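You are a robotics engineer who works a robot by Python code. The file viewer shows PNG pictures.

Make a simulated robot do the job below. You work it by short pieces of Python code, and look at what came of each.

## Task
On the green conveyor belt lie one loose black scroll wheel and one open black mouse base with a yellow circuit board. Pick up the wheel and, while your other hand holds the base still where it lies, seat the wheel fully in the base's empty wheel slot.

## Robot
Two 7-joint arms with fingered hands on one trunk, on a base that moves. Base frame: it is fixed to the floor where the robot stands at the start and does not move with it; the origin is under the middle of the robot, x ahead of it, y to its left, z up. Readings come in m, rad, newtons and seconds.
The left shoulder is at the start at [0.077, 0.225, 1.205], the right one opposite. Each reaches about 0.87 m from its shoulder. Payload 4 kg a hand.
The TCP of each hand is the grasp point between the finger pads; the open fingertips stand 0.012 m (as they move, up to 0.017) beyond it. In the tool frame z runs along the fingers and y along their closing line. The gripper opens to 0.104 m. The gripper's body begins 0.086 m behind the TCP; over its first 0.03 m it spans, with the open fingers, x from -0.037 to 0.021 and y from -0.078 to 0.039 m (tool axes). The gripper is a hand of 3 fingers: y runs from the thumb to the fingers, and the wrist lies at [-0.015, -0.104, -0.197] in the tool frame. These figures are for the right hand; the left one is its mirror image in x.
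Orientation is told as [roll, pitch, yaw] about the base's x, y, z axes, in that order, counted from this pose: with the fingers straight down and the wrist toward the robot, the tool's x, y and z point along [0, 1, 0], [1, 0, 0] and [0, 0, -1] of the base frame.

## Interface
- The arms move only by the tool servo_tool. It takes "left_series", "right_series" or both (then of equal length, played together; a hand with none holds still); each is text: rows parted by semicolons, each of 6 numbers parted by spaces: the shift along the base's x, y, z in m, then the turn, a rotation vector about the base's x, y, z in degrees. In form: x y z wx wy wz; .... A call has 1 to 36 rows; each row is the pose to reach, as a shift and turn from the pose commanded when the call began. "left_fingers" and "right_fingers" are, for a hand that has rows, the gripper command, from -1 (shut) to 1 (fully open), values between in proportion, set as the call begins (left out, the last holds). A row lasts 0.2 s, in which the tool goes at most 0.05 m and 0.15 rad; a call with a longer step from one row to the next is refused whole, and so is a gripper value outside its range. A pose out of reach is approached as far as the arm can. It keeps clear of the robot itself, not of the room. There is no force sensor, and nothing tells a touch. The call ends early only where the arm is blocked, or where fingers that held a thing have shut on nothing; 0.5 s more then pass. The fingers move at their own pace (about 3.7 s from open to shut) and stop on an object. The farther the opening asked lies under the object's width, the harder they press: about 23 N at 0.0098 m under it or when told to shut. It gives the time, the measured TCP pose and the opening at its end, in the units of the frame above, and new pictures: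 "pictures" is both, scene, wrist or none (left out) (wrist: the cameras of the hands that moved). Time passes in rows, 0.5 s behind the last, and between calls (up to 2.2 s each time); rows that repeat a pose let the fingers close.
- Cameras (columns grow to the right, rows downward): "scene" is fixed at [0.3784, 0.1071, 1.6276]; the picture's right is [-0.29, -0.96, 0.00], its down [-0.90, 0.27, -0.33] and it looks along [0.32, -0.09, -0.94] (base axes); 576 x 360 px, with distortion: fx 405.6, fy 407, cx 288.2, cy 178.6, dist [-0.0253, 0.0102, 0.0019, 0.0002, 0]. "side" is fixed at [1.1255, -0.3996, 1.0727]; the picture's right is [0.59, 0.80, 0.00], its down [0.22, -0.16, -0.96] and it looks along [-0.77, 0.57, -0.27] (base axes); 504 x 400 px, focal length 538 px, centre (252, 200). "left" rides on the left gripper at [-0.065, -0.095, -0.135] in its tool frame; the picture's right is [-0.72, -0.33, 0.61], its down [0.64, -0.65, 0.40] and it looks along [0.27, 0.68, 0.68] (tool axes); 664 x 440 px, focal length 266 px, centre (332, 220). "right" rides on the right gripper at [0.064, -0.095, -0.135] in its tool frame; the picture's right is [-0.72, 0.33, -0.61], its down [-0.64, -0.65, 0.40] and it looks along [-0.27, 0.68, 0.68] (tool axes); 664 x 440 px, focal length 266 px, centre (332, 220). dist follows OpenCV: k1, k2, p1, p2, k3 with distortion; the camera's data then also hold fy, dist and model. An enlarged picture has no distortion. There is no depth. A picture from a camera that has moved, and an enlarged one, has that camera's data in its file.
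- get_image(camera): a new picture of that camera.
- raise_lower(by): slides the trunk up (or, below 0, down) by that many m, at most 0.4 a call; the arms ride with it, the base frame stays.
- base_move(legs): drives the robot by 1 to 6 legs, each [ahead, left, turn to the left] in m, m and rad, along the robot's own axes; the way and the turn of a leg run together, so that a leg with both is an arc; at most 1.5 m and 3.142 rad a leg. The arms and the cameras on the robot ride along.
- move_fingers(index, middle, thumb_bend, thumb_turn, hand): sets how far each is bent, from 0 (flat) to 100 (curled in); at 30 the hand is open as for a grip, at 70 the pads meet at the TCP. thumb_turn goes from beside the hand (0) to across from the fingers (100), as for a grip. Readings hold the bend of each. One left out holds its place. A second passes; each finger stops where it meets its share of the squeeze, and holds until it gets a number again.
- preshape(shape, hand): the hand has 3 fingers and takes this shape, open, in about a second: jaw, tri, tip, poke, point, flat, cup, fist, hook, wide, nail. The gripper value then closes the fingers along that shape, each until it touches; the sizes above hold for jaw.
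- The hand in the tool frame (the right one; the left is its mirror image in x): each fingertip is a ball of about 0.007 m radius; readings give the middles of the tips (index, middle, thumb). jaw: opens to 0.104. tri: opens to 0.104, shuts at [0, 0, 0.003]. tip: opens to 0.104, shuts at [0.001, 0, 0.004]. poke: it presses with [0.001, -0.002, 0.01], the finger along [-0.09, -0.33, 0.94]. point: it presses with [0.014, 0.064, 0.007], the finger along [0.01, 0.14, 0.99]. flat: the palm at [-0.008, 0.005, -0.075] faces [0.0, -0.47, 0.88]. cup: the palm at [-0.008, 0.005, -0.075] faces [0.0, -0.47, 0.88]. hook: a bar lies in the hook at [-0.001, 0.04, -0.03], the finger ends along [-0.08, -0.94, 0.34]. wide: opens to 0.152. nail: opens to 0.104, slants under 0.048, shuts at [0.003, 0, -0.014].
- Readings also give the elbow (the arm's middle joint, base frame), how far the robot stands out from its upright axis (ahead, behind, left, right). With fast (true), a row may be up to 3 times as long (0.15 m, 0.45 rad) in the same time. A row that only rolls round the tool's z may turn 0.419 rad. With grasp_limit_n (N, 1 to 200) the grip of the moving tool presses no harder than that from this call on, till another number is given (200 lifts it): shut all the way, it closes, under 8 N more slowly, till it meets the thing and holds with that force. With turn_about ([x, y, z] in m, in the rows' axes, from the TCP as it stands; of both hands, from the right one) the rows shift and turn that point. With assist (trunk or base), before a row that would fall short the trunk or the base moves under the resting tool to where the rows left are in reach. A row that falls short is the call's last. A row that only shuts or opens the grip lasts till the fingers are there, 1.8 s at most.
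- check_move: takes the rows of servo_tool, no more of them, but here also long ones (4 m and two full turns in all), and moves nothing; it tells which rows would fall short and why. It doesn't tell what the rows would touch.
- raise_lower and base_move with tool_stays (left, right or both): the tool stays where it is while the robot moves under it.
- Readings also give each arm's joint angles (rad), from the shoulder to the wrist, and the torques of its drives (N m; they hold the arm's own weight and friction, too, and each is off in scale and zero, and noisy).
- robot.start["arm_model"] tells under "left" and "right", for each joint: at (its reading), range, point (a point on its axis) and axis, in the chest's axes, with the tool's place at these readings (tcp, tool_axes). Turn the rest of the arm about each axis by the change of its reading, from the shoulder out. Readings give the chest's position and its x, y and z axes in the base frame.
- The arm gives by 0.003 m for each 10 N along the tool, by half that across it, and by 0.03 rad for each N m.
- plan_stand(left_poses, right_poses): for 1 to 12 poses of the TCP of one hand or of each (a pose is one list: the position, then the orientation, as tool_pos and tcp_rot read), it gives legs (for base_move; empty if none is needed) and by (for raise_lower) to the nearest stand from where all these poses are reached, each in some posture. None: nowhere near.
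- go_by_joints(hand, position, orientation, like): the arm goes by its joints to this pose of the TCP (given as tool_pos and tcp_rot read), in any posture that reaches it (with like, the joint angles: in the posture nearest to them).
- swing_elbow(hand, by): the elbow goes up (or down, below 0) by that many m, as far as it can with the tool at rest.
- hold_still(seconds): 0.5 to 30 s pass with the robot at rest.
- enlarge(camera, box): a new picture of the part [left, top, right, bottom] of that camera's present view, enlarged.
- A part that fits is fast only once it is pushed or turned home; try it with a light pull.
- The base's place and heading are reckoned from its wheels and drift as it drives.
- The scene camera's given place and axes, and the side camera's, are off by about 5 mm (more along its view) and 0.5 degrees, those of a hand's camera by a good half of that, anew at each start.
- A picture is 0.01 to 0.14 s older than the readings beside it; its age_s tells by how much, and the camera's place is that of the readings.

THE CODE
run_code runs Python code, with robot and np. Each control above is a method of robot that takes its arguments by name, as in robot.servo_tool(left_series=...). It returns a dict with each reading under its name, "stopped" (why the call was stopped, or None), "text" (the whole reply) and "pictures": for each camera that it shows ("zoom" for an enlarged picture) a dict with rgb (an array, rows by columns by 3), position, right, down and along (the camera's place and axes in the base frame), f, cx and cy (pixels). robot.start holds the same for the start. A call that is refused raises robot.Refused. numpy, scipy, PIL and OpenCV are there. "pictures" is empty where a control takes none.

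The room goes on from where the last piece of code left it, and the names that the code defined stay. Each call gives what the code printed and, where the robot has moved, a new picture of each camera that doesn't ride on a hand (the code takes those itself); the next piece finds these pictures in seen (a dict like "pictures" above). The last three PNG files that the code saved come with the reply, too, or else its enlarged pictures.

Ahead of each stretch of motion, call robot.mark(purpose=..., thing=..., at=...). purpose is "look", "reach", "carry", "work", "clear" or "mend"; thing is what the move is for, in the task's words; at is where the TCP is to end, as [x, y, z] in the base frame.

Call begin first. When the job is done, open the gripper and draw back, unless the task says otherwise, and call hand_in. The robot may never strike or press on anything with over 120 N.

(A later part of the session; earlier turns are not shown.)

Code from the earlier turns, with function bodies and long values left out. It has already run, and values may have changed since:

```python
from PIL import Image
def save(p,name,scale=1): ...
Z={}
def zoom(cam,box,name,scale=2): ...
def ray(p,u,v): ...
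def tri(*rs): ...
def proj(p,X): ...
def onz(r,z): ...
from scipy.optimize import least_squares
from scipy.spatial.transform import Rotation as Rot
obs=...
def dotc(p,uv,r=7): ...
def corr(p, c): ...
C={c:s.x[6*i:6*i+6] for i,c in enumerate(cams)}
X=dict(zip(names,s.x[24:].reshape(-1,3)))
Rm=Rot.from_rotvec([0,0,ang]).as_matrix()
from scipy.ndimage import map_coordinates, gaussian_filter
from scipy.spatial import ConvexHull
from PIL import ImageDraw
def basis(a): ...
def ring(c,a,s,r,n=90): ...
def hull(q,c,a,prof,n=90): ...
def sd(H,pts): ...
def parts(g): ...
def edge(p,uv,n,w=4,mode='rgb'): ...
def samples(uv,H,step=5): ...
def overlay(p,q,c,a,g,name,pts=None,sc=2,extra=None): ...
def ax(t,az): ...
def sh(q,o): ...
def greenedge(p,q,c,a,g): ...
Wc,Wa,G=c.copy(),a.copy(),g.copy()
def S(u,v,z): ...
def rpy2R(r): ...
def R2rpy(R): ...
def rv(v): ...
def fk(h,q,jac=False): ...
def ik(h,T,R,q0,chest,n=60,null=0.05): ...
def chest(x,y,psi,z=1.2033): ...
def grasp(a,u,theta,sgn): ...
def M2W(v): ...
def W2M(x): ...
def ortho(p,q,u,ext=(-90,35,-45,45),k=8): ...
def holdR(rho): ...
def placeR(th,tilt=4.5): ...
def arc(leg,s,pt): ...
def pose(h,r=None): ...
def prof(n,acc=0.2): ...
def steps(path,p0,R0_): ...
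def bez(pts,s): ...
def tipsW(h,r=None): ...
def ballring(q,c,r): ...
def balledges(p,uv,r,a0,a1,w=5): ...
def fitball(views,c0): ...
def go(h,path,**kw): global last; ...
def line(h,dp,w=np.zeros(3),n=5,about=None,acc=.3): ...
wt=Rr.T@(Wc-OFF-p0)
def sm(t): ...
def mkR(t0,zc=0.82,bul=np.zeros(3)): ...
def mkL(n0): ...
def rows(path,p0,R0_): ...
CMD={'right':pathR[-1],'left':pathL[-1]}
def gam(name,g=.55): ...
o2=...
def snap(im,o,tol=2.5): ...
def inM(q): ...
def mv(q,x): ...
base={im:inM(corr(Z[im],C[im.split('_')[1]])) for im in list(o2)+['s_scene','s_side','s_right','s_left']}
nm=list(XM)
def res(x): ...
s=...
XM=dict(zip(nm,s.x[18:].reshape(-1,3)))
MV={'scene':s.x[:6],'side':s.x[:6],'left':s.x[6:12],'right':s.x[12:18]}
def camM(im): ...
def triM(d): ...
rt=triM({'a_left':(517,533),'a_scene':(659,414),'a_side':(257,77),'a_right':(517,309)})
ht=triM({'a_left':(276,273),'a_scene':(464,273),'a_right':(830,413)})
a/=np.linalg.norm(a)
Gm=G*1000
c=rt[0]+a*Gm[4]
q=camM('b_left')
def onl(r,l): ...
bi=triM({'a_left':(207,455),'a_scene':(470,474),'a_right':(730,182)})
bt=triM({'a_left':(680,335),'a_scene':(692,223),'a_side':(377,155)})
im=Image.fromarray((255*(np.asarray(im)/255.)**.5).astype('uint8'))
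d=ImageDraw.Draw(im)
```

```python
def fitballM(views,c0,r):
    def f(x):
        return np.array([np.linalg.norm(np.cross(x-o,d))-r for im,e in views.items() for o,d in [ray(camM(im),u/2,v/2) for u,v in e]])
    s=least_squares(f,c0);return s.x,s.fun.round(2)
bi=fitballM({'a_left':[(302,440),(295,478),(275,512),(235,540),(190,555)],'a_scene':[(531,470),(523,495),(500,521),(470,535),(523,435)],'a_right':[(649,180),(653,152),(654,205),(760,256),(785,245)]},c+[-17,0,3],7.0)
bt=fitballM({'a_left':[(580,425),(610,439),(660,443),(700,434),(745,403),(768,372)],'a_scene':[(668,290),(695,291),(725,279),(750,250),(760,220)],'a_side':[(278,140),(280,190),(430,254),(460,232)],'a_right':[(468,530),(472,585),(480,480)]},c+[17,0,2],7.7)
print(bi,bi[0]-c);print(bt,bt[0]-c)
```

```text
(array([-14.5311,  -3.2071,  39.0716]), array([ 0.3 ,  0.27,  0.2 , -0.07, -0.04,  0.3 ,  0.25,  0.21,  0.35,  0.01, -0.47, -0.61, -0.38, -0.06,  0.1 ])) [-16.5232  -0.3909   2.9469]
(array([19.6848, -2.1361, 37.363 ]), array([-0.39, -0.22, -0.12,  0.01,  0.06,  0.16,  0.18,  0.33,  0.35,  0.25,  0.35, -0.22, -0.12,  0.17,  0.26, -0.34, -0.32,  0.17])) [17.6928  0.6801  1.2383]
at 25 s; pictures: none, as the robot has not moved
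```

```python
def onf(r,f): o,d=r;return o+d*(f-o[0])/d[0]
qsd=inM(corr(Z['m_side'],C['side']));qsc=base['s_scene']
for uv in [(340,607),(340,618),(390,614),(390,625),(440,620),(440,631)]:
    print(uv,[onf(ray(qsd,uv[0]/2,uv[1]/2),f).round(2) for f in (22,23,24)])
q=camM('b_left')
for uv in [(985,170),(998,162),(1020,222),(1034,215),(1045,270),(1060,265)]: print('left',[onz(ray(q,uv[0]/2,uv[1]/2),u).round(2) for u in (0,1,2)])
for uv in [(768,178),(778,168),(795,208),(806,198)]: print('scene',[onz(ray(qsc,uv[0]/2,uv[1]/2),u).round(2) for u in (0,1,2)])
zoom('side',[346,254,372,274],'n_side');zoom('left',[440,200,476,232],'n_left');zoom('right',[292,290,328,320],'n_right')
for n in ['side','left','right']:gam('n_'+n)
```

```text
(340, 607) [array([22.  , -4.12,  1.76]), array([23.  , -3.97,  2.21]), array([24.  , -3.83,  2.66])]
(340, 618) [array([22.  , -4.07,  0.86]), array([23.  , -3.93,  1.31]), array([24.  , -3.79,  1.76])]
(390, 614) [array([22.  , -0.34,  1.76]), array([23.  , -0.21,  2.21]), array([24.  , -0.07,  2.66])]
(390, 625) [array([22.  , -0.3 ,  0.87]), array([23.  , -0.16,  1.32]), array([24.  , -0.02,  1.77])]
(440, 620) [array([22.  ,  3.41,  1.85]), array([23.  ,  3.54,  2.3 ]), array([24.  ,  3.67,  2.75])]
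(440, 631) [array([22.  ,  3.46,  0.95]), array([23.  ,  3.59,  1.41]), array([24.  ,  3.72,  1.86])]
left [array([24.8 ,  3.34,  0.  ]), array([24.05,  2.68,  1.  ]), array([23.29,  2.01,  2.  ])]
left [array([25.98,  3.65,  0.  ]), array([25.21,  2.99,  1.  ]), array([24.45,  2.32,  2.  ])]
left [array([24.37, -1.06,  0.  ]), array([23.62, -1.69,  1.  ]), array([22.87, -2.33,  2.  ])]
left [array([25.54, -0.85,  0.  ]), array([24.78, -1.49,  1.  ]), array([24.02, -2.12,  2.  ])]
left [array([23.56, -4.85,  0.  ]), array([22.82, -5.46,  1.  ]), array([22.07, -6.07,  2.  ])]
left [array([24.68, -4.81,  0.  ]), array([23.92, -5.42,  1.  ]), array([23.16, -6.03,  2.  ])]
scene [array([22.62,  0.93,  0.  ]), array([22.45,  0.64,  1.  ]), array([22.27,  0.35,  2.  ])]
scene [array([23.77,  0.87,  0.  ]), array([23.6 ,  0.58,  1.  ]), array([23.42,  0.29,  2.  ])]
scene [array([22.11, -2.44,  0.  ]), array([21.94, -2.72,  1.  ]), array([21.76, -3.01,  2.  ])]
scene [array([23.31, -2.56,  0.  ]), array([23.14, -2.84,  1.  ]), array([22.96, -3.13,  2.  ])]
n_side (400, 504, 3) 8616.1 -1460.0 -824.0
n_left (440, 664, 3) 3651.3 -1400.5 275.0
n_right (440, 664, 3) 3894.7 654.7 -1026.7
at 25 s; pictures: n_side.png, n_left.png, n_right.png
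```

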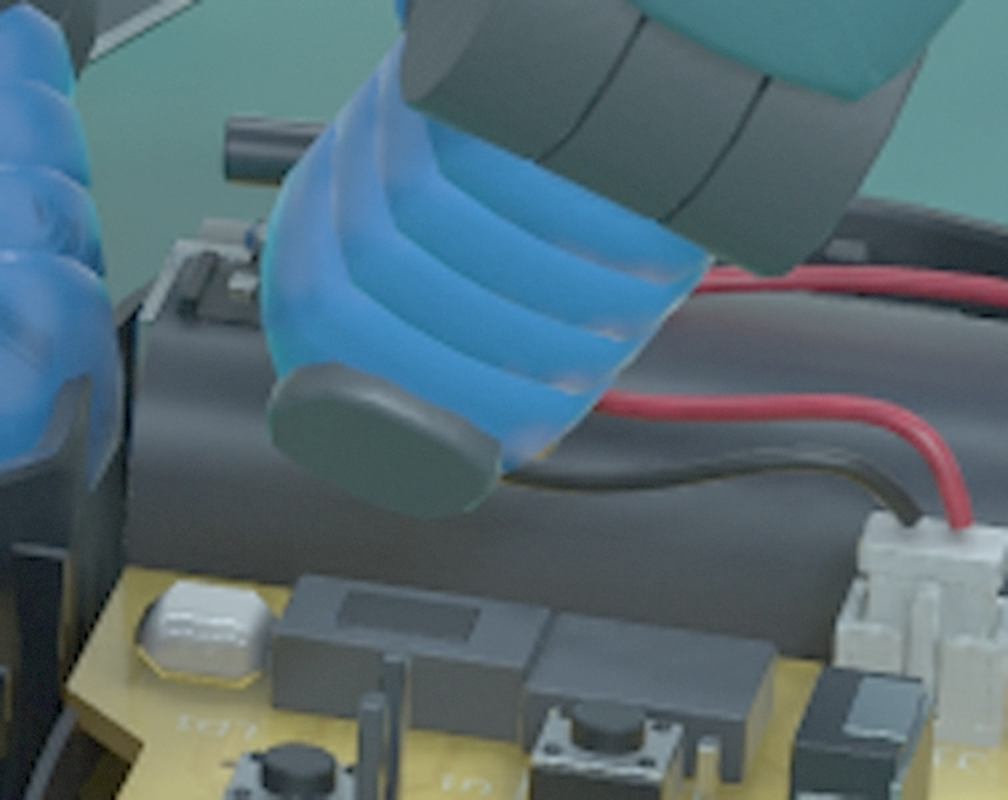

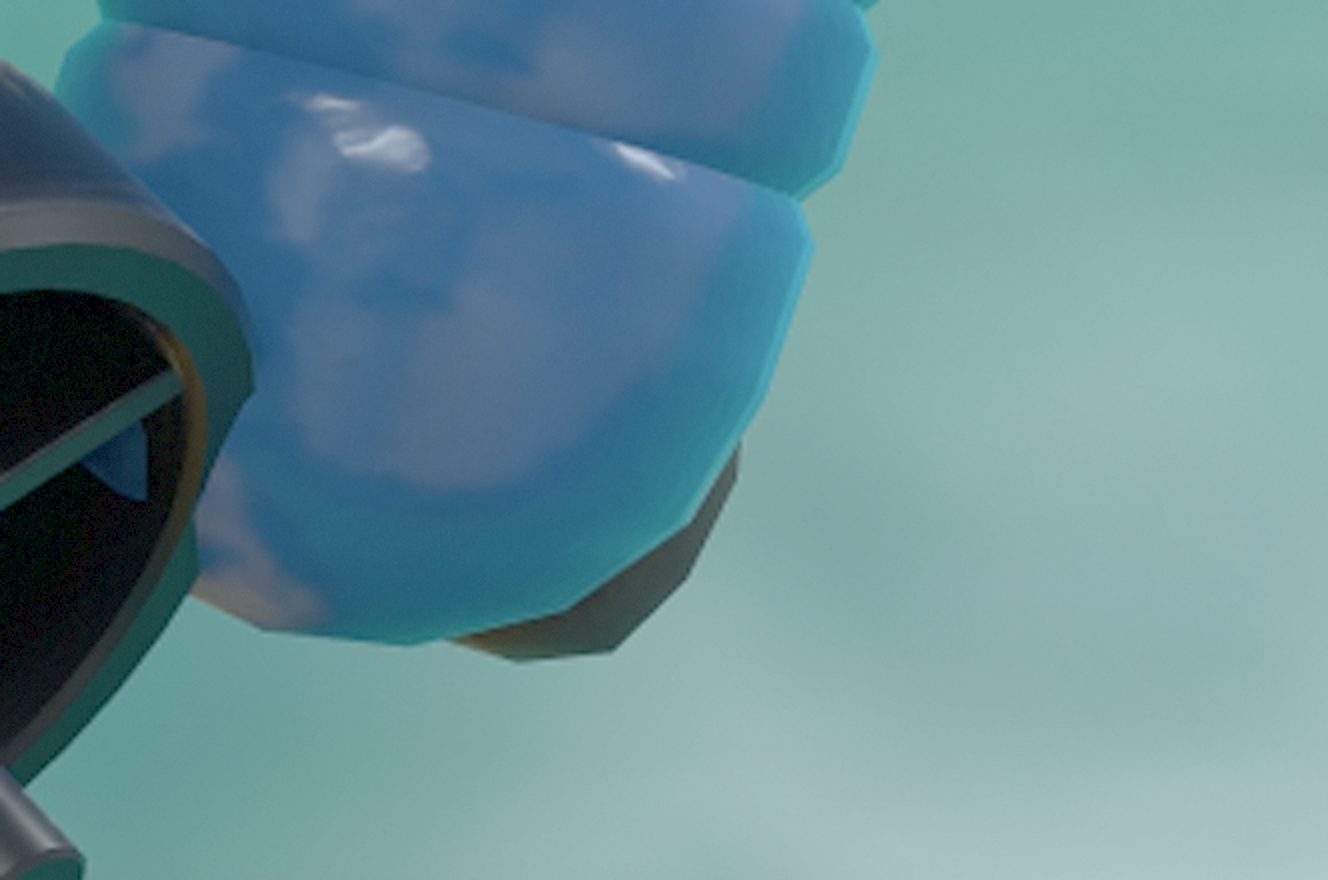

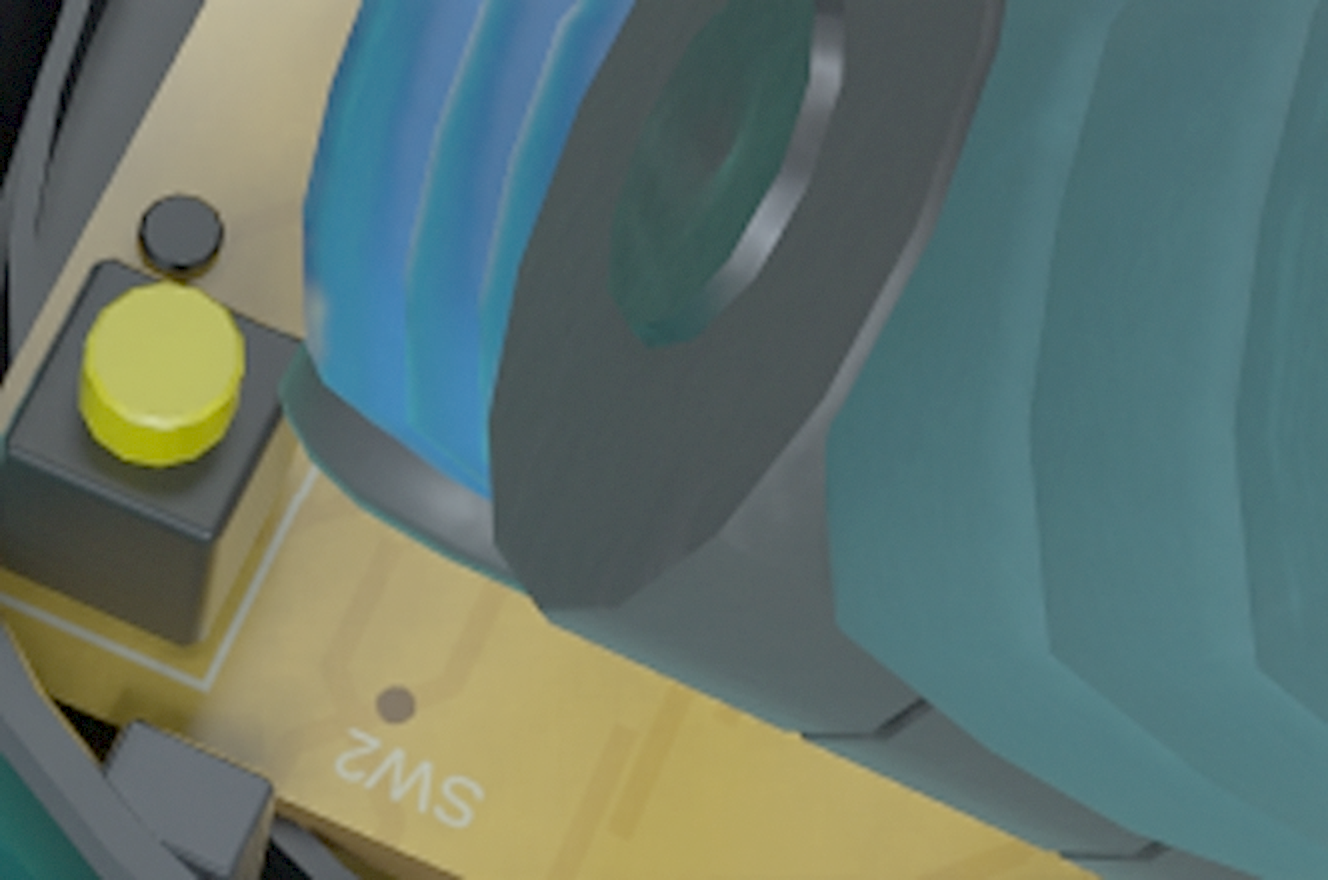

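```python
def plate(x,n=48):
    t=np.linspace(0,2*np.pi,n,endpoint=False);cs,sn=np.cos(t),np.sin(t)
    e=np.stack([x[6]*np.sign(cs)*abs(cs)**.75,x[7]*np.sign(sn)*abs(sn)**.75,0*t],1);R=RN@rv(x[3:6])
    return e@R.T+x[:3],(e-[0,0,x[8]])@R.T+x[:3]
RtM=rv(MV['scene'][3:])@Rm.T@CMD['right'][1]
nn=-RtM[:,1]*.78+RtM[:,2]*.62;nn/=np.linalg.norm(nn);RN=np.stack([RtM[:,0],np.cross(nn,RtM[:,0]),nn],1)
face={'n_side':[(272,420),(285,402),(320,392),(360,394),(420,412),(470,440),(497,465),(492,490),(465,512),(430,518),(380,508),(320,483),(275,452)]}
sil={'n_side':[(280,385),(320,363),(370,366),(440,392),(495,435)],'n_right':[(292,360),(280,400),(300,445),(360,510),(440,555),(525,595)],'n_left':[(455,641),(520,660),(612,651),(690,578),(738,478),(740,448)]}
def f(x):
    A,B=plate(x);r=[]
    for im,e in face.items(): r+=list(sd(ConvexHull(proj(camM(im),A)),np.array(e)/2)/11)
    for im,e in sil.items(): r+=list(sd(ConvexHull(proj(camM(im),np.vstack([A,B]))),np.array(e)/2)/(11 if 'side' in im else 25))
    return np.r_[r,x[3:6]*.3,(x[6]-x[7])*.1]
s=least_squares(f,np.r_[bt[0]+nn*8.5,0,0,0,5,5,1.3]);xn=s.x;print(xn,s.fun.std(),(RN@rv(xn[3:6]))[:,2],xn[:3]-bt[0],(xn[:3]-bt[0])@(RN@rv(xn[3:6])))
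NP=np.vstack(plate(xn));print('lowest rel axle',NP[NP[:,2].argmin()]-c)
wall=np.array([[np.interp(l,[-9,-6.07,-2.33,2,5],[20.9,22.07,22.87,23.29,23.0])-.3,l,1.95] for l in np.arange(-9,5,.25)])
def align(a0,a1): v=np.cross(a0,a1);return rv(v/np.linalg.norm(v)*np.arcsin(np.linalg.norm(v)))
for phi in [0,3,5]:
  for dl in [0,2,4]:
    o=[]
    for depth in [0,3]:
        a1=np.array([0,np.cos(np.radians(phi)),-np.sin(np.radians(phi))]);R_=rv(a1*np.radians(dl))@align(a,a1)
        c1=np.array([0,13.2,8.33])+a1*(depth-1.5-13.5);tf=lambda P_:(P_-c)@R_.T+c1
        I,Tb=tf(bi[0]),tf(bt[0]);H=ConvexHull(tf(NP))
        dn=(wall@H.equations[:,:3].T+H.equations[:,3]).max(1).min()
        di=np.hypot(max(0,np.linalg.norm(I[:2]-XM['sw4'][:2])-1.75),I[2]-4.41)-7
        o+=[di,dn,np.linalg.norm(wall-Tb,axis=1).min()-7.7]
    print(phi,dl,'index-sw4, nail-wall, ball-wall',np.round(o,2))
```

```text
[24.89   -3.435  31.9802  0.0888 -0.2069 -0.0369  4.6707  4.4442  1.3197] 0.09625843006830775 [ 0.7887 -0.0873 -0.6085] [ 5.2052 -1.2989 -5.3828] [0.0941 1.2572 7.4944]
lowest rel axle [20.0605  0.5831 -7.9946]
0 0 index-sw4, nail-wall, ball-wall [-0.07  0.51  1.29 -0.14  0.69  1.49]
0 2 index-sw4, nail-wall, ball-wall [0.49 0.22 0.76 0.44 0.37 0.97]
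0 4 index-sw4, nail-wall, ball-wall [ 1.05 -0.08  0.25  1.01  0.02  0.47]
3 0 index-sw4, nail-wall, ball-wall [0.63 1.08 2.02 0.42 1.01 2.07]
3 2 index-sw4, nail-wall, ball-wall [1.19 0.78 1.47 1.   0.66 1.53]
3 4 index-sw4, nail-wall, ball-wall [1.75 0.44 0.94 1.57 0.37 1.01]
5 0 index-sw4, nail-wall, ball-wall [1.09 1.34 2.52 0.79 1.18 2.46]
5 2 index-sw4, nail-wall, ball-wall [1.65 1.05 1.96 1.36 0.88 1.91]
5 4 index-sw4, nail-wall, ball-wall [2.21 0.73 1.41 1.93 0.56 1.38]
at 25 s; pictures: none, as the robot has not moved
```

```python
RMC=Rm@rv(np.array([-.002,-.007,.012])).T   # mouse frame -> command frame
def axdir(phi): return np.array([0,np.cos(np.radians(phi)),-np.sin(np.radians(phi))])
def movewheel(c0,a0,c1,a1,spin=0,n=5,acc=.4,hold=0):
    R_=rv(a1*np.radians(spin))@(align(a0,a1) if np.linalg.norm(a0-a1)>1e-6 else np.eye(3))
    P_=line('right',RMC@(np.array(c1)-c0)/1000,RMC@Rot.from_matrix(R_).as_rotvec(),n,about=CMD['right'][1]@wt,acc=acc)
    return P_+[P_[-1]]*hold
BOX={'scene':[226,186,258,210],'side':[344,260,384,292],'left':[372,214,452,290],'right':[280,235,370,325]}
def pnp(im,tol=9):
    cn=im.split('_')[1];x0=MV[cn].copy();p=Z[im];q0=inM(corr(p,C[cn]));img=np.asarray(p['rgb']).astype(float)[...,0]
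    q=mv(q0,x0);sc=q['f']/np.linalg.norm(q['position']);ks=[k for k in XM if k[0] in 'dr']
    L=np.log(img+8);resp=(gaussian_filter(L,sc*.75)-gaussian_filter(L,sc*.25))
    U=proj(q,np.array([XM[k] for k in ks]));best=(-1,0,0);rad=int(sc*(1.8 if cn in('right','left') else 1.))
    t=np.linspace(0,2*np.pi,12,endpoint=False)
    def score(U):
        cen=map_coordinates(img,[U[:,1]-.5,U[:,0]-.5],order=1);rg=np.stack([map_coordinates(img,[U[:,1]-.5+sc*.85*np.sin(a_),U[:,0]-.5+sc*.85*np.cos(a_)],order=1) for a_ in t])
        return np.clip((rg.min(0)-cen)/(rg.min(0)+20),0,.3)*(rg.min(0)>.7*rg.max(0))
    for du in np.arange(-rad,rad+1):
        for dv in np.arange(-rad,rad+1):
            s_=score(U+[du,dv]).sum()
            if s_>best[0]:best=(s_,du,dv)
    U=U+best[1:];ok=score(U)>.08
    o={k:np.array(dotc(p,U[i]*2,max(4,int(sc*.9))))/2 for i,k in enumerate(ks) if ok[i]}
    sg=np.array([.7,.7,.7,.003,.003,.003]) if cn in('right','left') else np.array([.3,.3,.3,.002,.002,.002])
    s=least_squares(lambda x:np.r_[np.array([(proj(mv(q0,x),XM[k])-uv)/.3 for k,uv in o.items()]).ravel(),(x-x0)/sg],x0,x_scale=sg,loss='soft_l1')
    print(im,list(o),'shift',best[1:],'rms',round(float(np.std(s.fun[:-6])*.3),2) if o else None,(s.x-x0).round(3));MV[cn]=s.x
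def shots(tag,c,a,cs=('side','scene','left','right')):
    for n in cs:
        Z[f'{tag}_{n}']=robot.enlarge(camera=n,box=BOX[n])['pictures']['zoom'];pnp(f'{tag}_{n}')
def show(tag,c,a,cs=('scene','right','left'),ov=True):
    for n in cs:
        im=f'{tag}_{n}'
        if ov: overlay(Z[im],camM(im),c,a,Gm,im+'.png',extra=[[(-1.05,11.7,7.2),(1.15,11.7,7.2),(1.15,11.7,9.5),(-1.05,11.7,9.5),(-1.05,11.7,7.2)]])
        else: save(Z[im],im+'.png',2)
        gam(im,.55)
Gm=np.array([11.88,6.8,.45,13.5,11.35,1.4,.98,2.1,1.56])
c=np.array([2.0,-2.8,36.12]);c1=np.array([0.05,-1.7,16.5]);a1=axdir(1.5)
path=movewheel(c,a,c1,a1,spin=2,n=6)
robot.mark(purpose='carry',thing='scroll wheel',at=[float(v) for v in path[-1][0]-[0,0,.008]])
r=go('right',path)
shots('c',c1,a1);show('c',c1,a1)
```

```text
stopped | None | t | 26.5 | tool_pos=[0.6626, 0.1399, 0.7785] | tcp_rot=[0.564, -0.083, 2.095] | grip_width=0.0192 | fingertips=[[0.0012, 0.015, 0.004], [-0.0074, -0.0026, -0.0593], [0.0001, -0.0168, 0.003]] | joint angles=[0.363, 0.757, -0.553, 1.466, 1.693, -1.733, -1.126] | joint torques=[9.78, 7.11, 5.48, 4.51, 0.77, -0.08, -0.01] | cmd | [0.6639 0.1408 0.7805] | [ 0.5658 -0.0848  2.0907]
c_side ['d1', 'd2', 'd3', 'd6', 'r1', 'r2', 'r3', 'r4'] shift (np.int64(0), np.int64(0)) rms 0.09 [-0.055 -0.015  0.017  0.    -0.001  0.001]
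c_scene ['d2', 'd4', 'd6'] shift (np.int64(-1), np.int64(-1)) rms 0.09 [ 0.036 -0.06   0.019  0.    -0.     0.   ]
c_left ['d2', 'd4', 'd5', 'd6', 'r1', 'r2', 'r3'] shift (np.int64(-2), np.int64(0)) rms 1.47 [-0.068 -0.095 -0.035 -0.002  0.     0.001]
c_right ['d3', 'd6'] shift (np.int64(-5), np.int64(-1)) rms 0.16 [0.278 0.765 0.6   0.002 0.    0.002]
at 26 s; pictures: scene, side, c_scene.png, c_right.png, c_left.png
```

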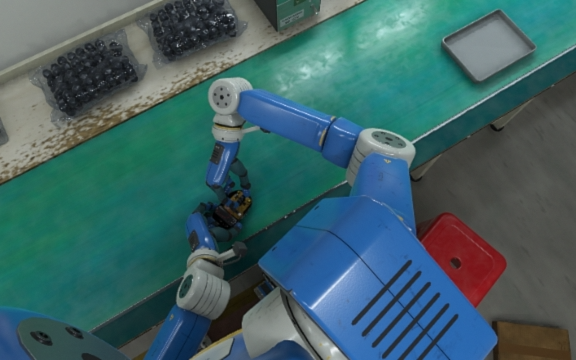

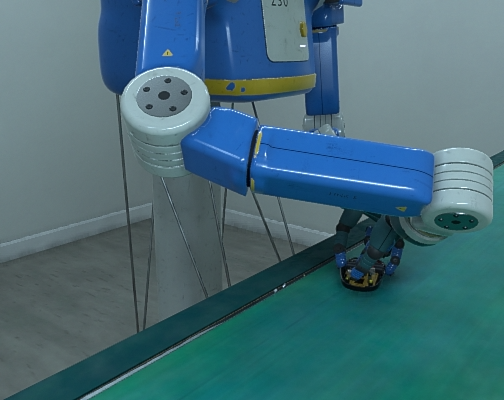

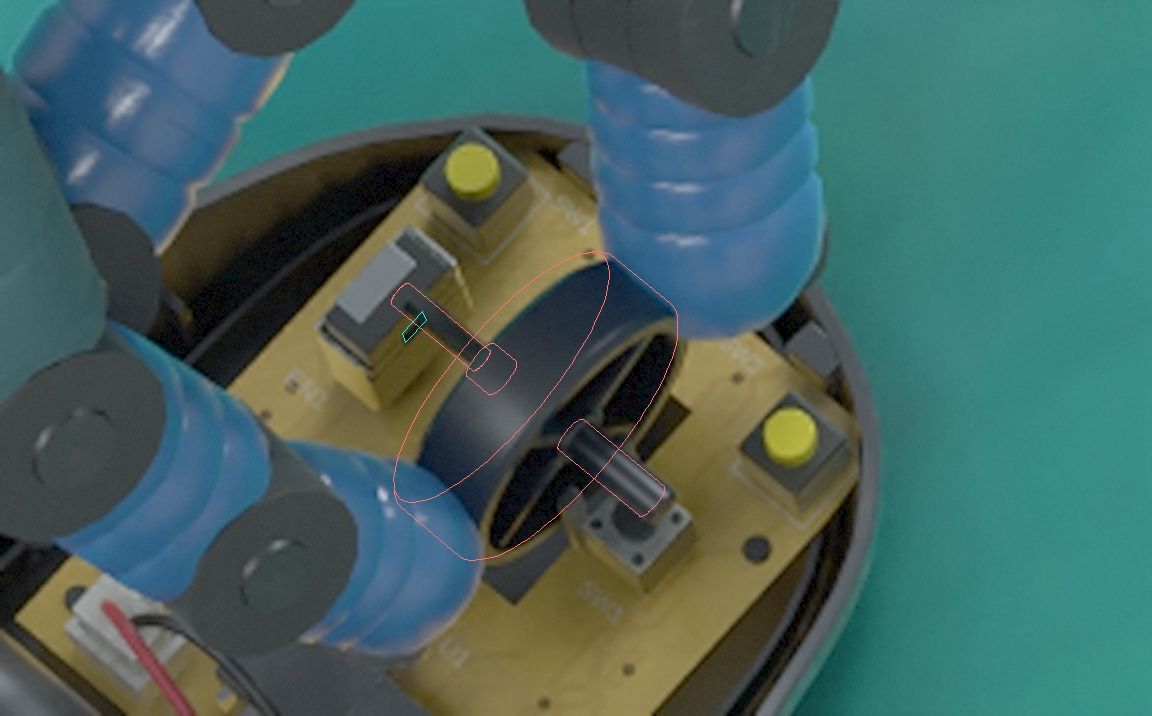

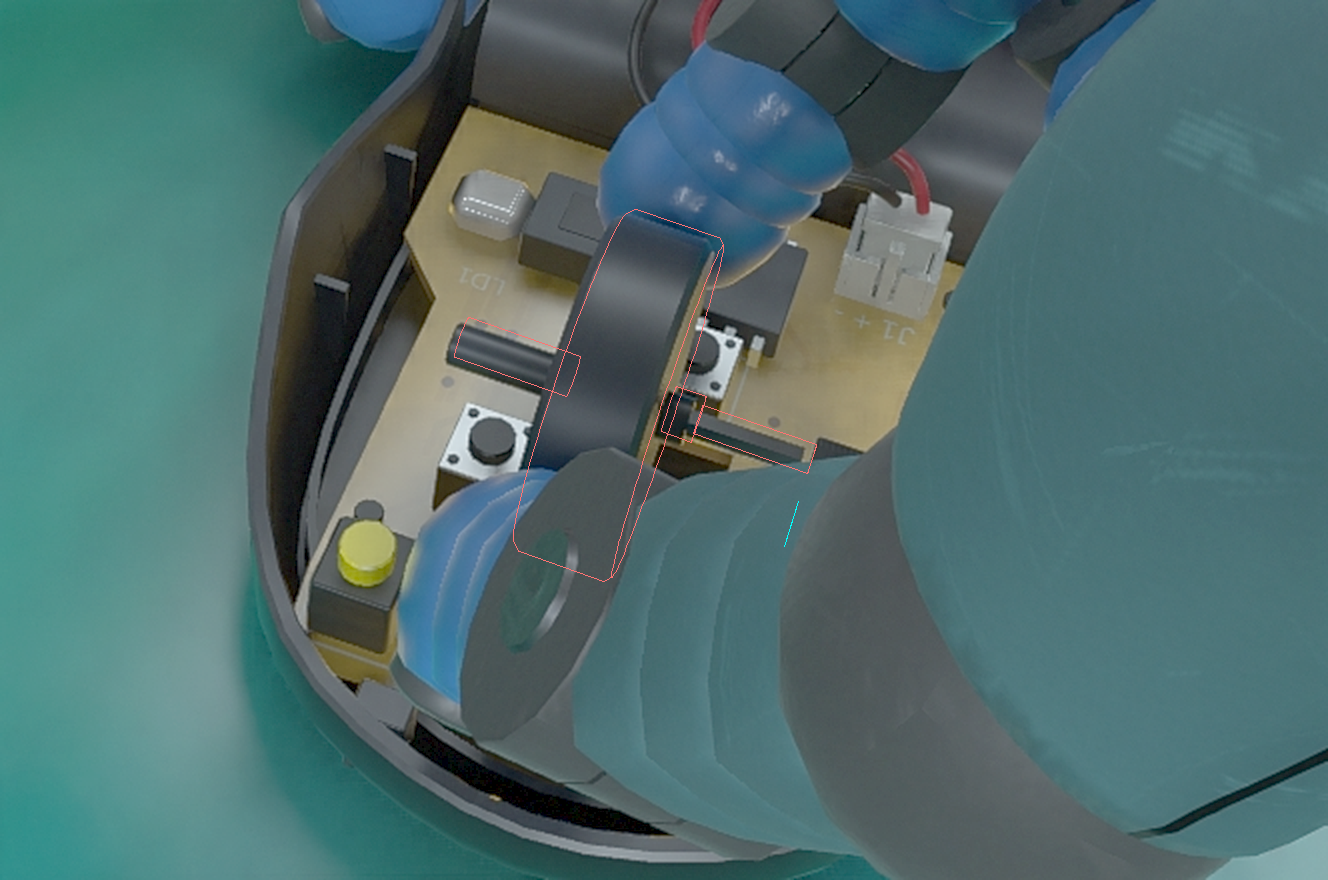

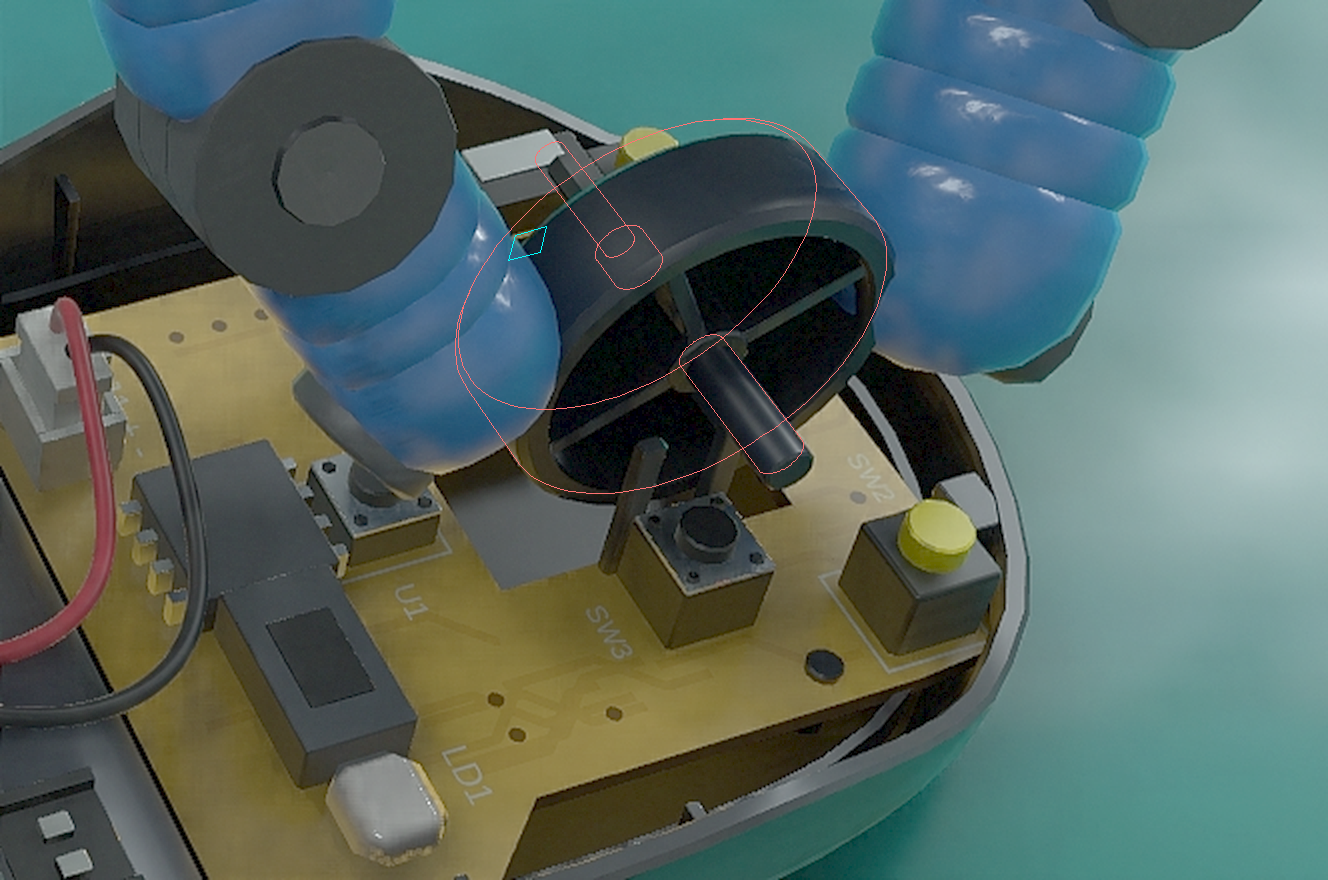

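```python
def pnp(im,skip=()):
    cn=im.split('_')[1];x0=MV[cn].copy();p=Z[im];q0=inM(corr(p,C[cn]));img=np.asarray(p['rgb']).astype(float)[...,0]
    q=mv(q0,x0);sc=q['f']/np.linalg.norm(q['position']);ks=[k for k in XM if k[0] in 'dr' and k not in skip]
    U=proj(q,np.array([XM[k] for k in ks]));best=(-1,0,0);rad=int(sc*(1.8 if cn in('right','left') else 1.))
    t=np.linspace(0,2*np.pi,16,endpoint=False)
    def score(U):
        cen=map_coordinates(img,[U[:,1]-.5,U[:,0]-.5],order=1);rg=np.stack([map_coordinates(img,[U[:,1]-.5+sc*.85*np.sin(a_),U[:,0]-.5+sc*.85*np.cos(a_)],order=1) for a_ in t])
        return np.clip((rg.min(0)-cen)/(rg.min(0)+20),0,.3)*(rg.min(0)>.7*rg.max(0))
    for du in range(-rad,rad+1):
        for dv in range(-rad,rad+1):
            s_=score(U+[du,dv]).sum()
            if s_>best[0]:best=(s_,du,dv)
    U=U+best[1:];ok=score(U)>.05
    o={k:np.array(dotc(p,U[i]*2,max(4,int(sc*.8))))/2 for i,k in enumerate(ks) if ok[i]}
    o={k:v for k,v in o.items() if score(v[None])[0]>.05}
    sg=np.array([.7,.7,.7,.002,.002,.002]) if cn in('right','left') else np.array([.3,.3,.3,.002,.002,.002])
    s=least_squares(lambda x:np.r_[np.array([(proj(mv(q0,x),XM[k])-uv)/.3 for k,uv in o.items()]).ravel(),(x-x0)/sg],x0,x_scale=sg,loss='soft_l1')
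    print(im,list(o),'shift',best[1:],'rms',round(float(np.std(s.fun[:-6])*.3),2) if o else None,(s.x-x0).round(3));MV[cn]=s.x
MV['left']=np.array([-1.1825,-7.4669,0.1268,0.0003,-0.0073,0.0124])
shots('c',c1,a1)
def partsM(g):
    d=parts(g);R,T,ch=g[:3];d.pop('face');d['inner']=[(-T/2,g[9] if len(g)>9 else 10.3)];return d
def isblue(p,uv):
    img=np.asarray(p['rgb']);u,v=int(uv[0]),int(uv[1])
    if not(2<u<img.shape[1]-3 and 2<v<img.shape[0]-3): return True
    x=img[v-1:v+2,u-1:u+2].reshape(-1,3).mean(0);return x[2]>x[0]*1.7+8 and x[2]>40
def fitwheel(tag,c,a,cs=('side','scene','left','right'),ws=(.8,.5,.3,.3),free=False):
    global Gm
    g=Gm.copy()
    for w in ws:
        E={}
        for n in cs:
            im=f'{tag}_{n}';q=camM(im);sc=q['f']/np.linalg.norm(q['position']);Hs={k:hull(q,c,a,pr) for k,pr in partsM(g).items()}
            for k in {'side':['shaft'],'scene':['shaft','hexs','body'],'left':['shaft','body','inner','hexs'],'right':['shaft','body','hexs','collar']}[n]:
                L=[]
                for uv,nn in samples(*Hs[k],step=sc*(.8 if k in('body','inner') else .35)):
                    front=(k=='inner') or (k=='shaft' and n in('left','scene'))
                    if not front and any(sd(Hs[j][1],uv[None])[0]<sc*.3 for j in Hs if j!=k and j!='inner'): continue
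                    if isblue(Z[im],uv-nn*sc*(w+.2)): continue
                    e,gr,ok=edge(Z[im],uv,nn,w=w*sc)
                    if ok and gr>2.5:L.append(e)
                if L:E[im,k]=np.array(L)
        def f(x):
            aa=np.array([x[3],1,x[4]]);aa/=np.linalg.norm(aa);r=[];gg=x[5:] if free else g
            for (im,k),e in E.items():
                q=camM(im);sc=q['f']/np.linalg.norm(q['position']);r+=list(sd(hull(q,x[:3],aa,partsM(gg)[k],60)[1],e)/sc*(.6 if 'right' in im else 1))
            return np.array(r)
        s=least_squares(f,np.r_[c,a[0]/a[1],a[2]/a[1],g if free else []],loss='cauchy',f_scale=max(.06,w/5),diff_step=1e-4)
        c=s.x[:3];a=np.array([s.x[3],1,s.x[4]]);a/=np.linalg.norm(a)
        if free:g=s.x[5:]
    if free:Gm=g;print(g)
    print('centre',c.round(2),'yaw,pitch',np.degrees([a[0],a[2]]).round(2),'hex tip',(c+a*g[3]).round(2),'round tip',(c-a*g[4]).round(2),'med',np.median(abs(s.fun)).round(3),len(s.fun));return c,a
Gm=np.r_[Gm[:9],10.3]
rt=triM({'c_left':(793,470),'c_scene':(663,503),'c_right':(452,344)});ht=triM({'c_left':(562,143),'c_scene':(410,309),'c_right':(805,459)});print(rt,ht)
a=ht[0]-rt[0];a/=np.linalg.norm(a);c,a=fitwheel('c',rt[0]+a*11.35,a);c,a=fitwheel('c',c,a,ws=(.3,.25),free=True)
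show('c',c,a,('side','scene','left'))
```

```text
c_side ['d1', 'd2', 'd3', 'd6', 'r1', 'r2', 'r3', 'r4'] shift (0, 0) rms 0.08 [-0.035 -0.003 -0.015  0.    -0.     0.   ]
c_scene ['d2', 'd6'] shift (-1, -1) rms 0.07 [ 0.005  0.     0.018  0.    -0.    -0.   ]
c_left ['d2', 'd4', 'd5', 'd6', 'r1', 'r2'] shift (0, -3) rms 0.04 [-0.046 -0.075 -0.066 -0.001  0.     0.001]
c_right ['d3', 'd6'] shift (0, -1) rms 0.08 [0.144 0.028 0.185 0.    0.    0.001]
(array([  0.5074, -13.6679,  16.2744]), [0.12009166119920862, 0.07116988252859874, 0.08942334102869891]) (array([ 0.1974, 11.089 , 16.7249]), [0.7219766382065, 0.950803748876653, 0.465706488640668])
Traceback (most recent call last):
  File "code37", line 56, in <module>
    a=ht[0]-rt[0];a/=np.linalg.norm(a);c,a=fitwheel('c',rt[0]+a*11.35,a);c,a=fitwheel('c',c,a,ws=(.3,.25),free=True)
                                           ~~~~~~~~^^^^^^^^^^^^^^^^^^^^^
  File "code37", line 34, in fitwheel
    im=f'{tag}_{n}';q=camM(im);sc=q['f']/np.linalg.norm(q['position']);Hs={k:hull(q,c,a,pr) for k,pr in partsM(g).items()}
                                                                                                        ~~~~~~^^^
  File "code37", line 23, in partsM
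    d=parts(g);R,T,ch=g[:3];d.pop('face');d['inner']=[(-T/2,g[9] if len(g)>9 else 10.3)];return d
  File "code7", line 14, in parts
    R,T,ch,L1,L2,rs,rh,hc,rc=g
    ^^^^^^^^^^^^^^^^^^^^^^^^
ValueError: too many values to unpack (expected 9)
at 26 s; pictures: 095_zoom.png, 096_zoom.png, 097_zoom.png
```

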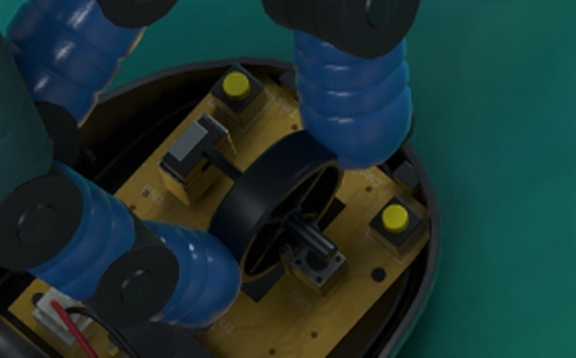

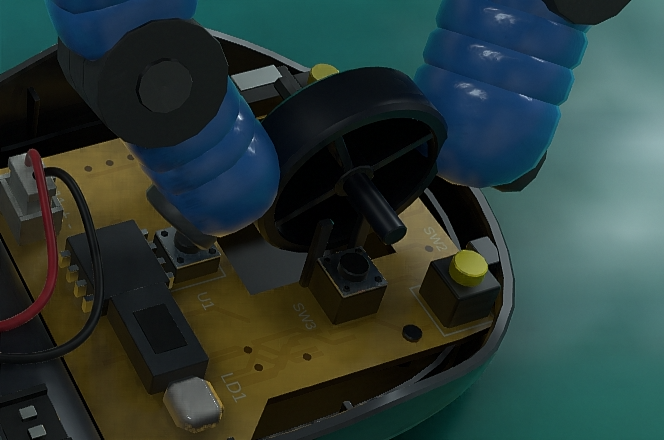

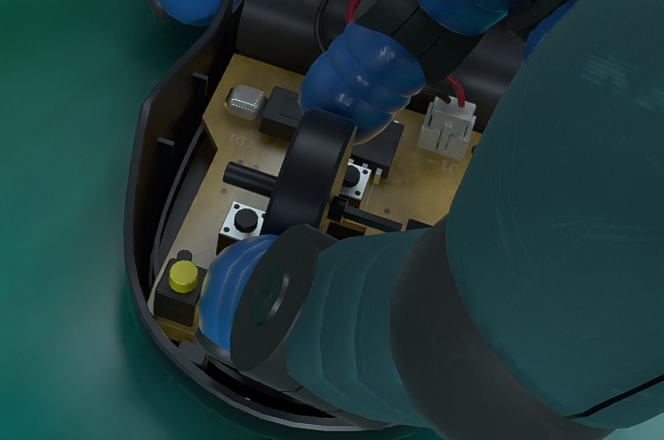

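```python
_parts=parts
def parts(g): return _parts(g[:9])
def edge(p,uv,n,w=4):
    if 'gm' not in p: p['gm']=255*(np.asarray(p['rgb']).astype(float)/255+.004)**.55
    img=p['gm'];ts=np.arange(-w-1,w+1.01,0.1);pts=uv[None]+ts[:,None]*n[None];tg=np.array([-n[1],n[0]])
    v=sum(np.stack([map_coordinates(img[...,k],[pts[:,1]-.5+o*tg[1],pts[:,0]-.5+o*tg[0]],order=1,mode='nearest') for k in range(3)],1) for o in(-1,0,1))/3
    v=gaussian_filter(v,(6,0),mode='nearest');gr=np.linalg.norm(np.gradient(v,axis=0),axis=1)*10
    i=gr.argmax();return pts[i],gr[i],(10<i<len(ts)-11)
a=a1.copy();c,a=fitwheel('c',rt[0]+a*11.35,a,ws=(.5,.3,.3));c,a=fitwheel('c',c,a,ws=(.3,.25),free=True)
show('c',c,a,('side','scene','left'))
```

```text
centre [ 0.29 -2.59 16.14] yaw,pitch [ 0.11 -0.23] hex tip [ 0.31 10.91 16.08] round tip [  0.27 -13.94  16.19] med 0.066 459
[11.8939  6.8045  0.5574 13.4897 11.1879  1.4923  0.9022  2.3972  1.6053 10.1516]
centre [ 0.29 -2.63 16.17] yaw,pitch [ 0.07 -0.66] hex tip [ 0.3  10.86 16.02] round tip [  0.28 -13.82  16.3 ] med 0.044 470
at 26 s; pictures: c_side.png, c_scene.png, c_left.png
```

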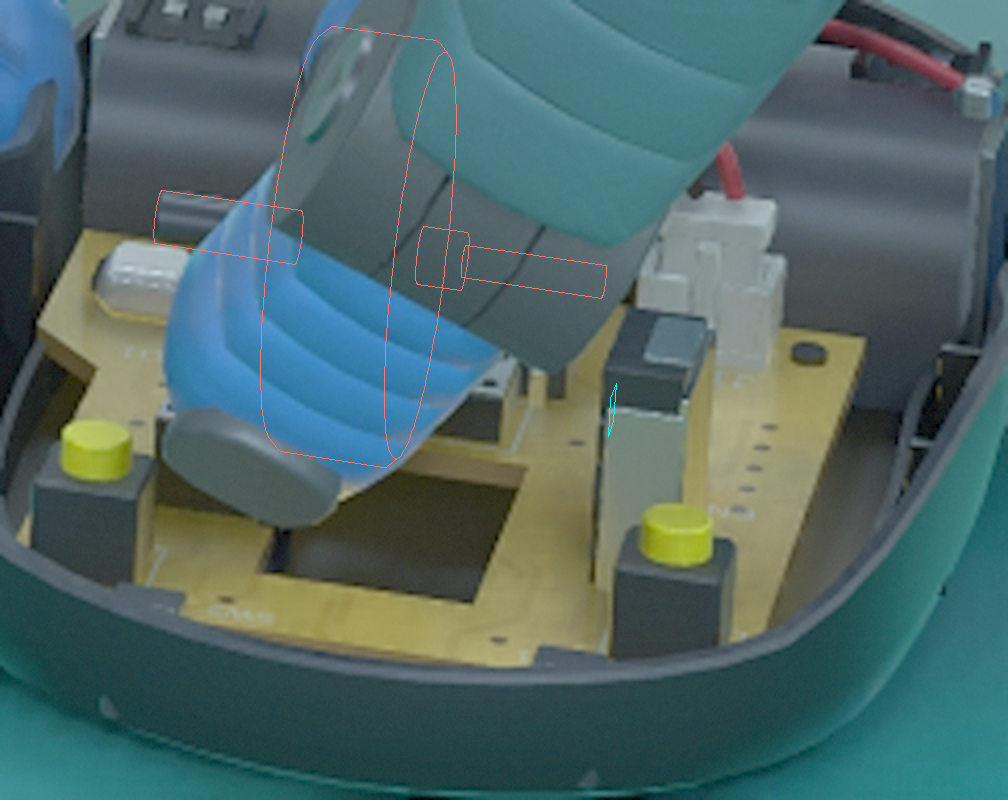

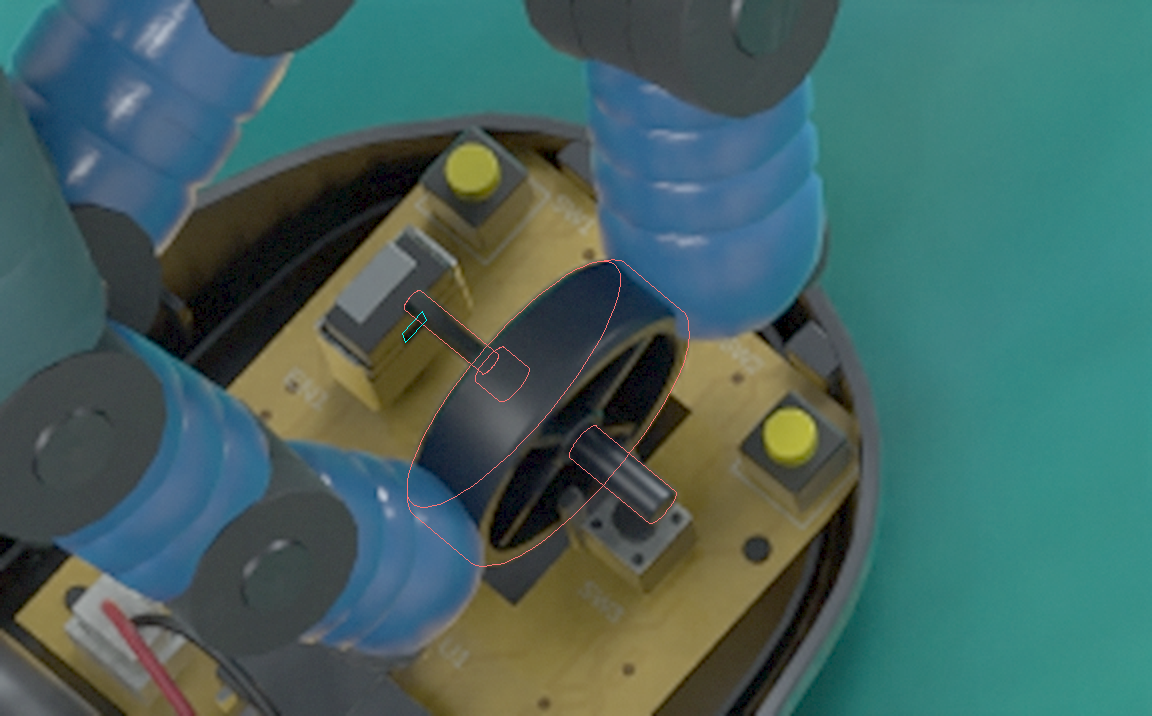

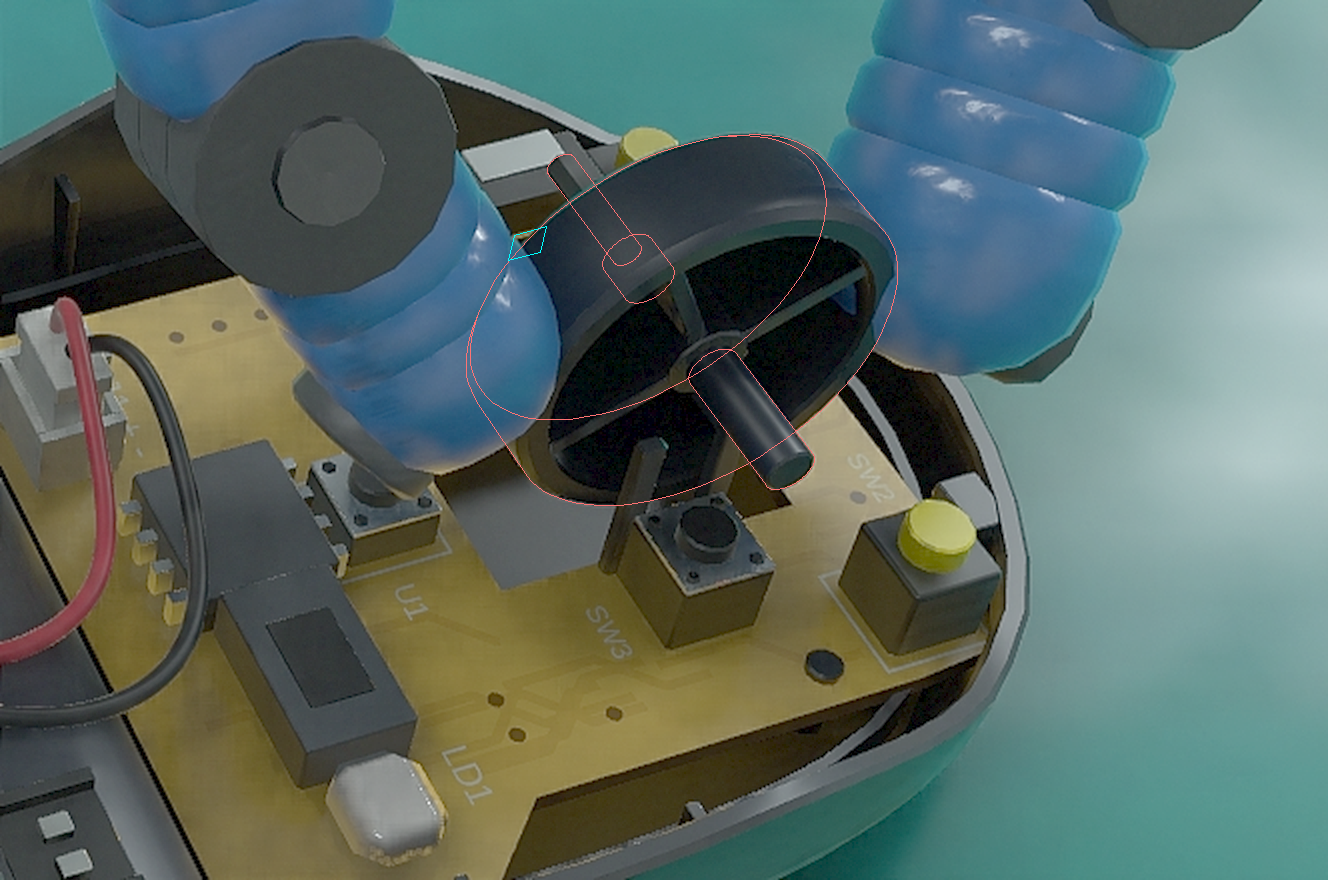

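```python
Gm=np.array([11.89,6.8,.56,13.5,11.2,1.45,.93,2.2,1.58,10.15])
c1=np.array([0.05,-2.2,8.7]);a1=a.copy()
path=movewheel(c,a,c1,a1,n=5,hold=1)
r=go('right',path)
BOX['left']=[366,220,446,296]
shots('d',c1,a1);c,a=fitwheel('d',c1,a1);show('d',c,a,('side','scene','left'))
```

```text
stopped | None | t | 27.9 | tool_pos=[0.6637, 0.1409, 0.7709] | tcp_rot=[0.564, -0.081, 2.095] | grip_width=0.0175 | fingertips=[[0.0014, 0.0172, 0.0048], [-0.0074, -0.0026, -0.0593], [0.0005, -0.0176, 0.0029]] | joint angles=[0.367, 0.747, -0.562, 1.442, 1.682, -1.728, -1.143] | joint torques=[10.38, 6.82, 5.36, 4.24, 0.91, -0.14, 0.0] | cmd | [0.6642 0.1413 0.773 ] | [ 0.5658 -0.0848  2.0907]
d_side ['d1', 'r1', 'r2', 'r3', 'r4'] shift (3, 0) rms 0.16 [ 0.063 -0.34   0.052  0.001  0.005 -0.012]
d_scene ['d1', 'd4', 'd6', 'r4'] shift (-2, -1) rms 0.22 [ 0.133 -0.322  0.075  0.001 -0.    -0.013]
d_left ['d2', 'd4', 'd5', 'd6'] shift (-1, -1) rms 0.12 [ 0.16   0.016 -0.185 -0.     0.001 -0.012]
d_right ['d3', 'd4', 'd5'] shift (7, -4) rms 0.19 [ 0.439 -0.891 -1.012 -0.001 -0.    -0.002]
centre [-0.36 -2.37  8.7 ] yaw,pitch [ 2.08 -1.17] hex tip [ 0.13 11.12  8.42] round tip [ -0.77 -13.56   8.93] med 0.054 430
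at 28 s; pictures: scene, side, d_side.png, d_scene.png, d_left.png
```

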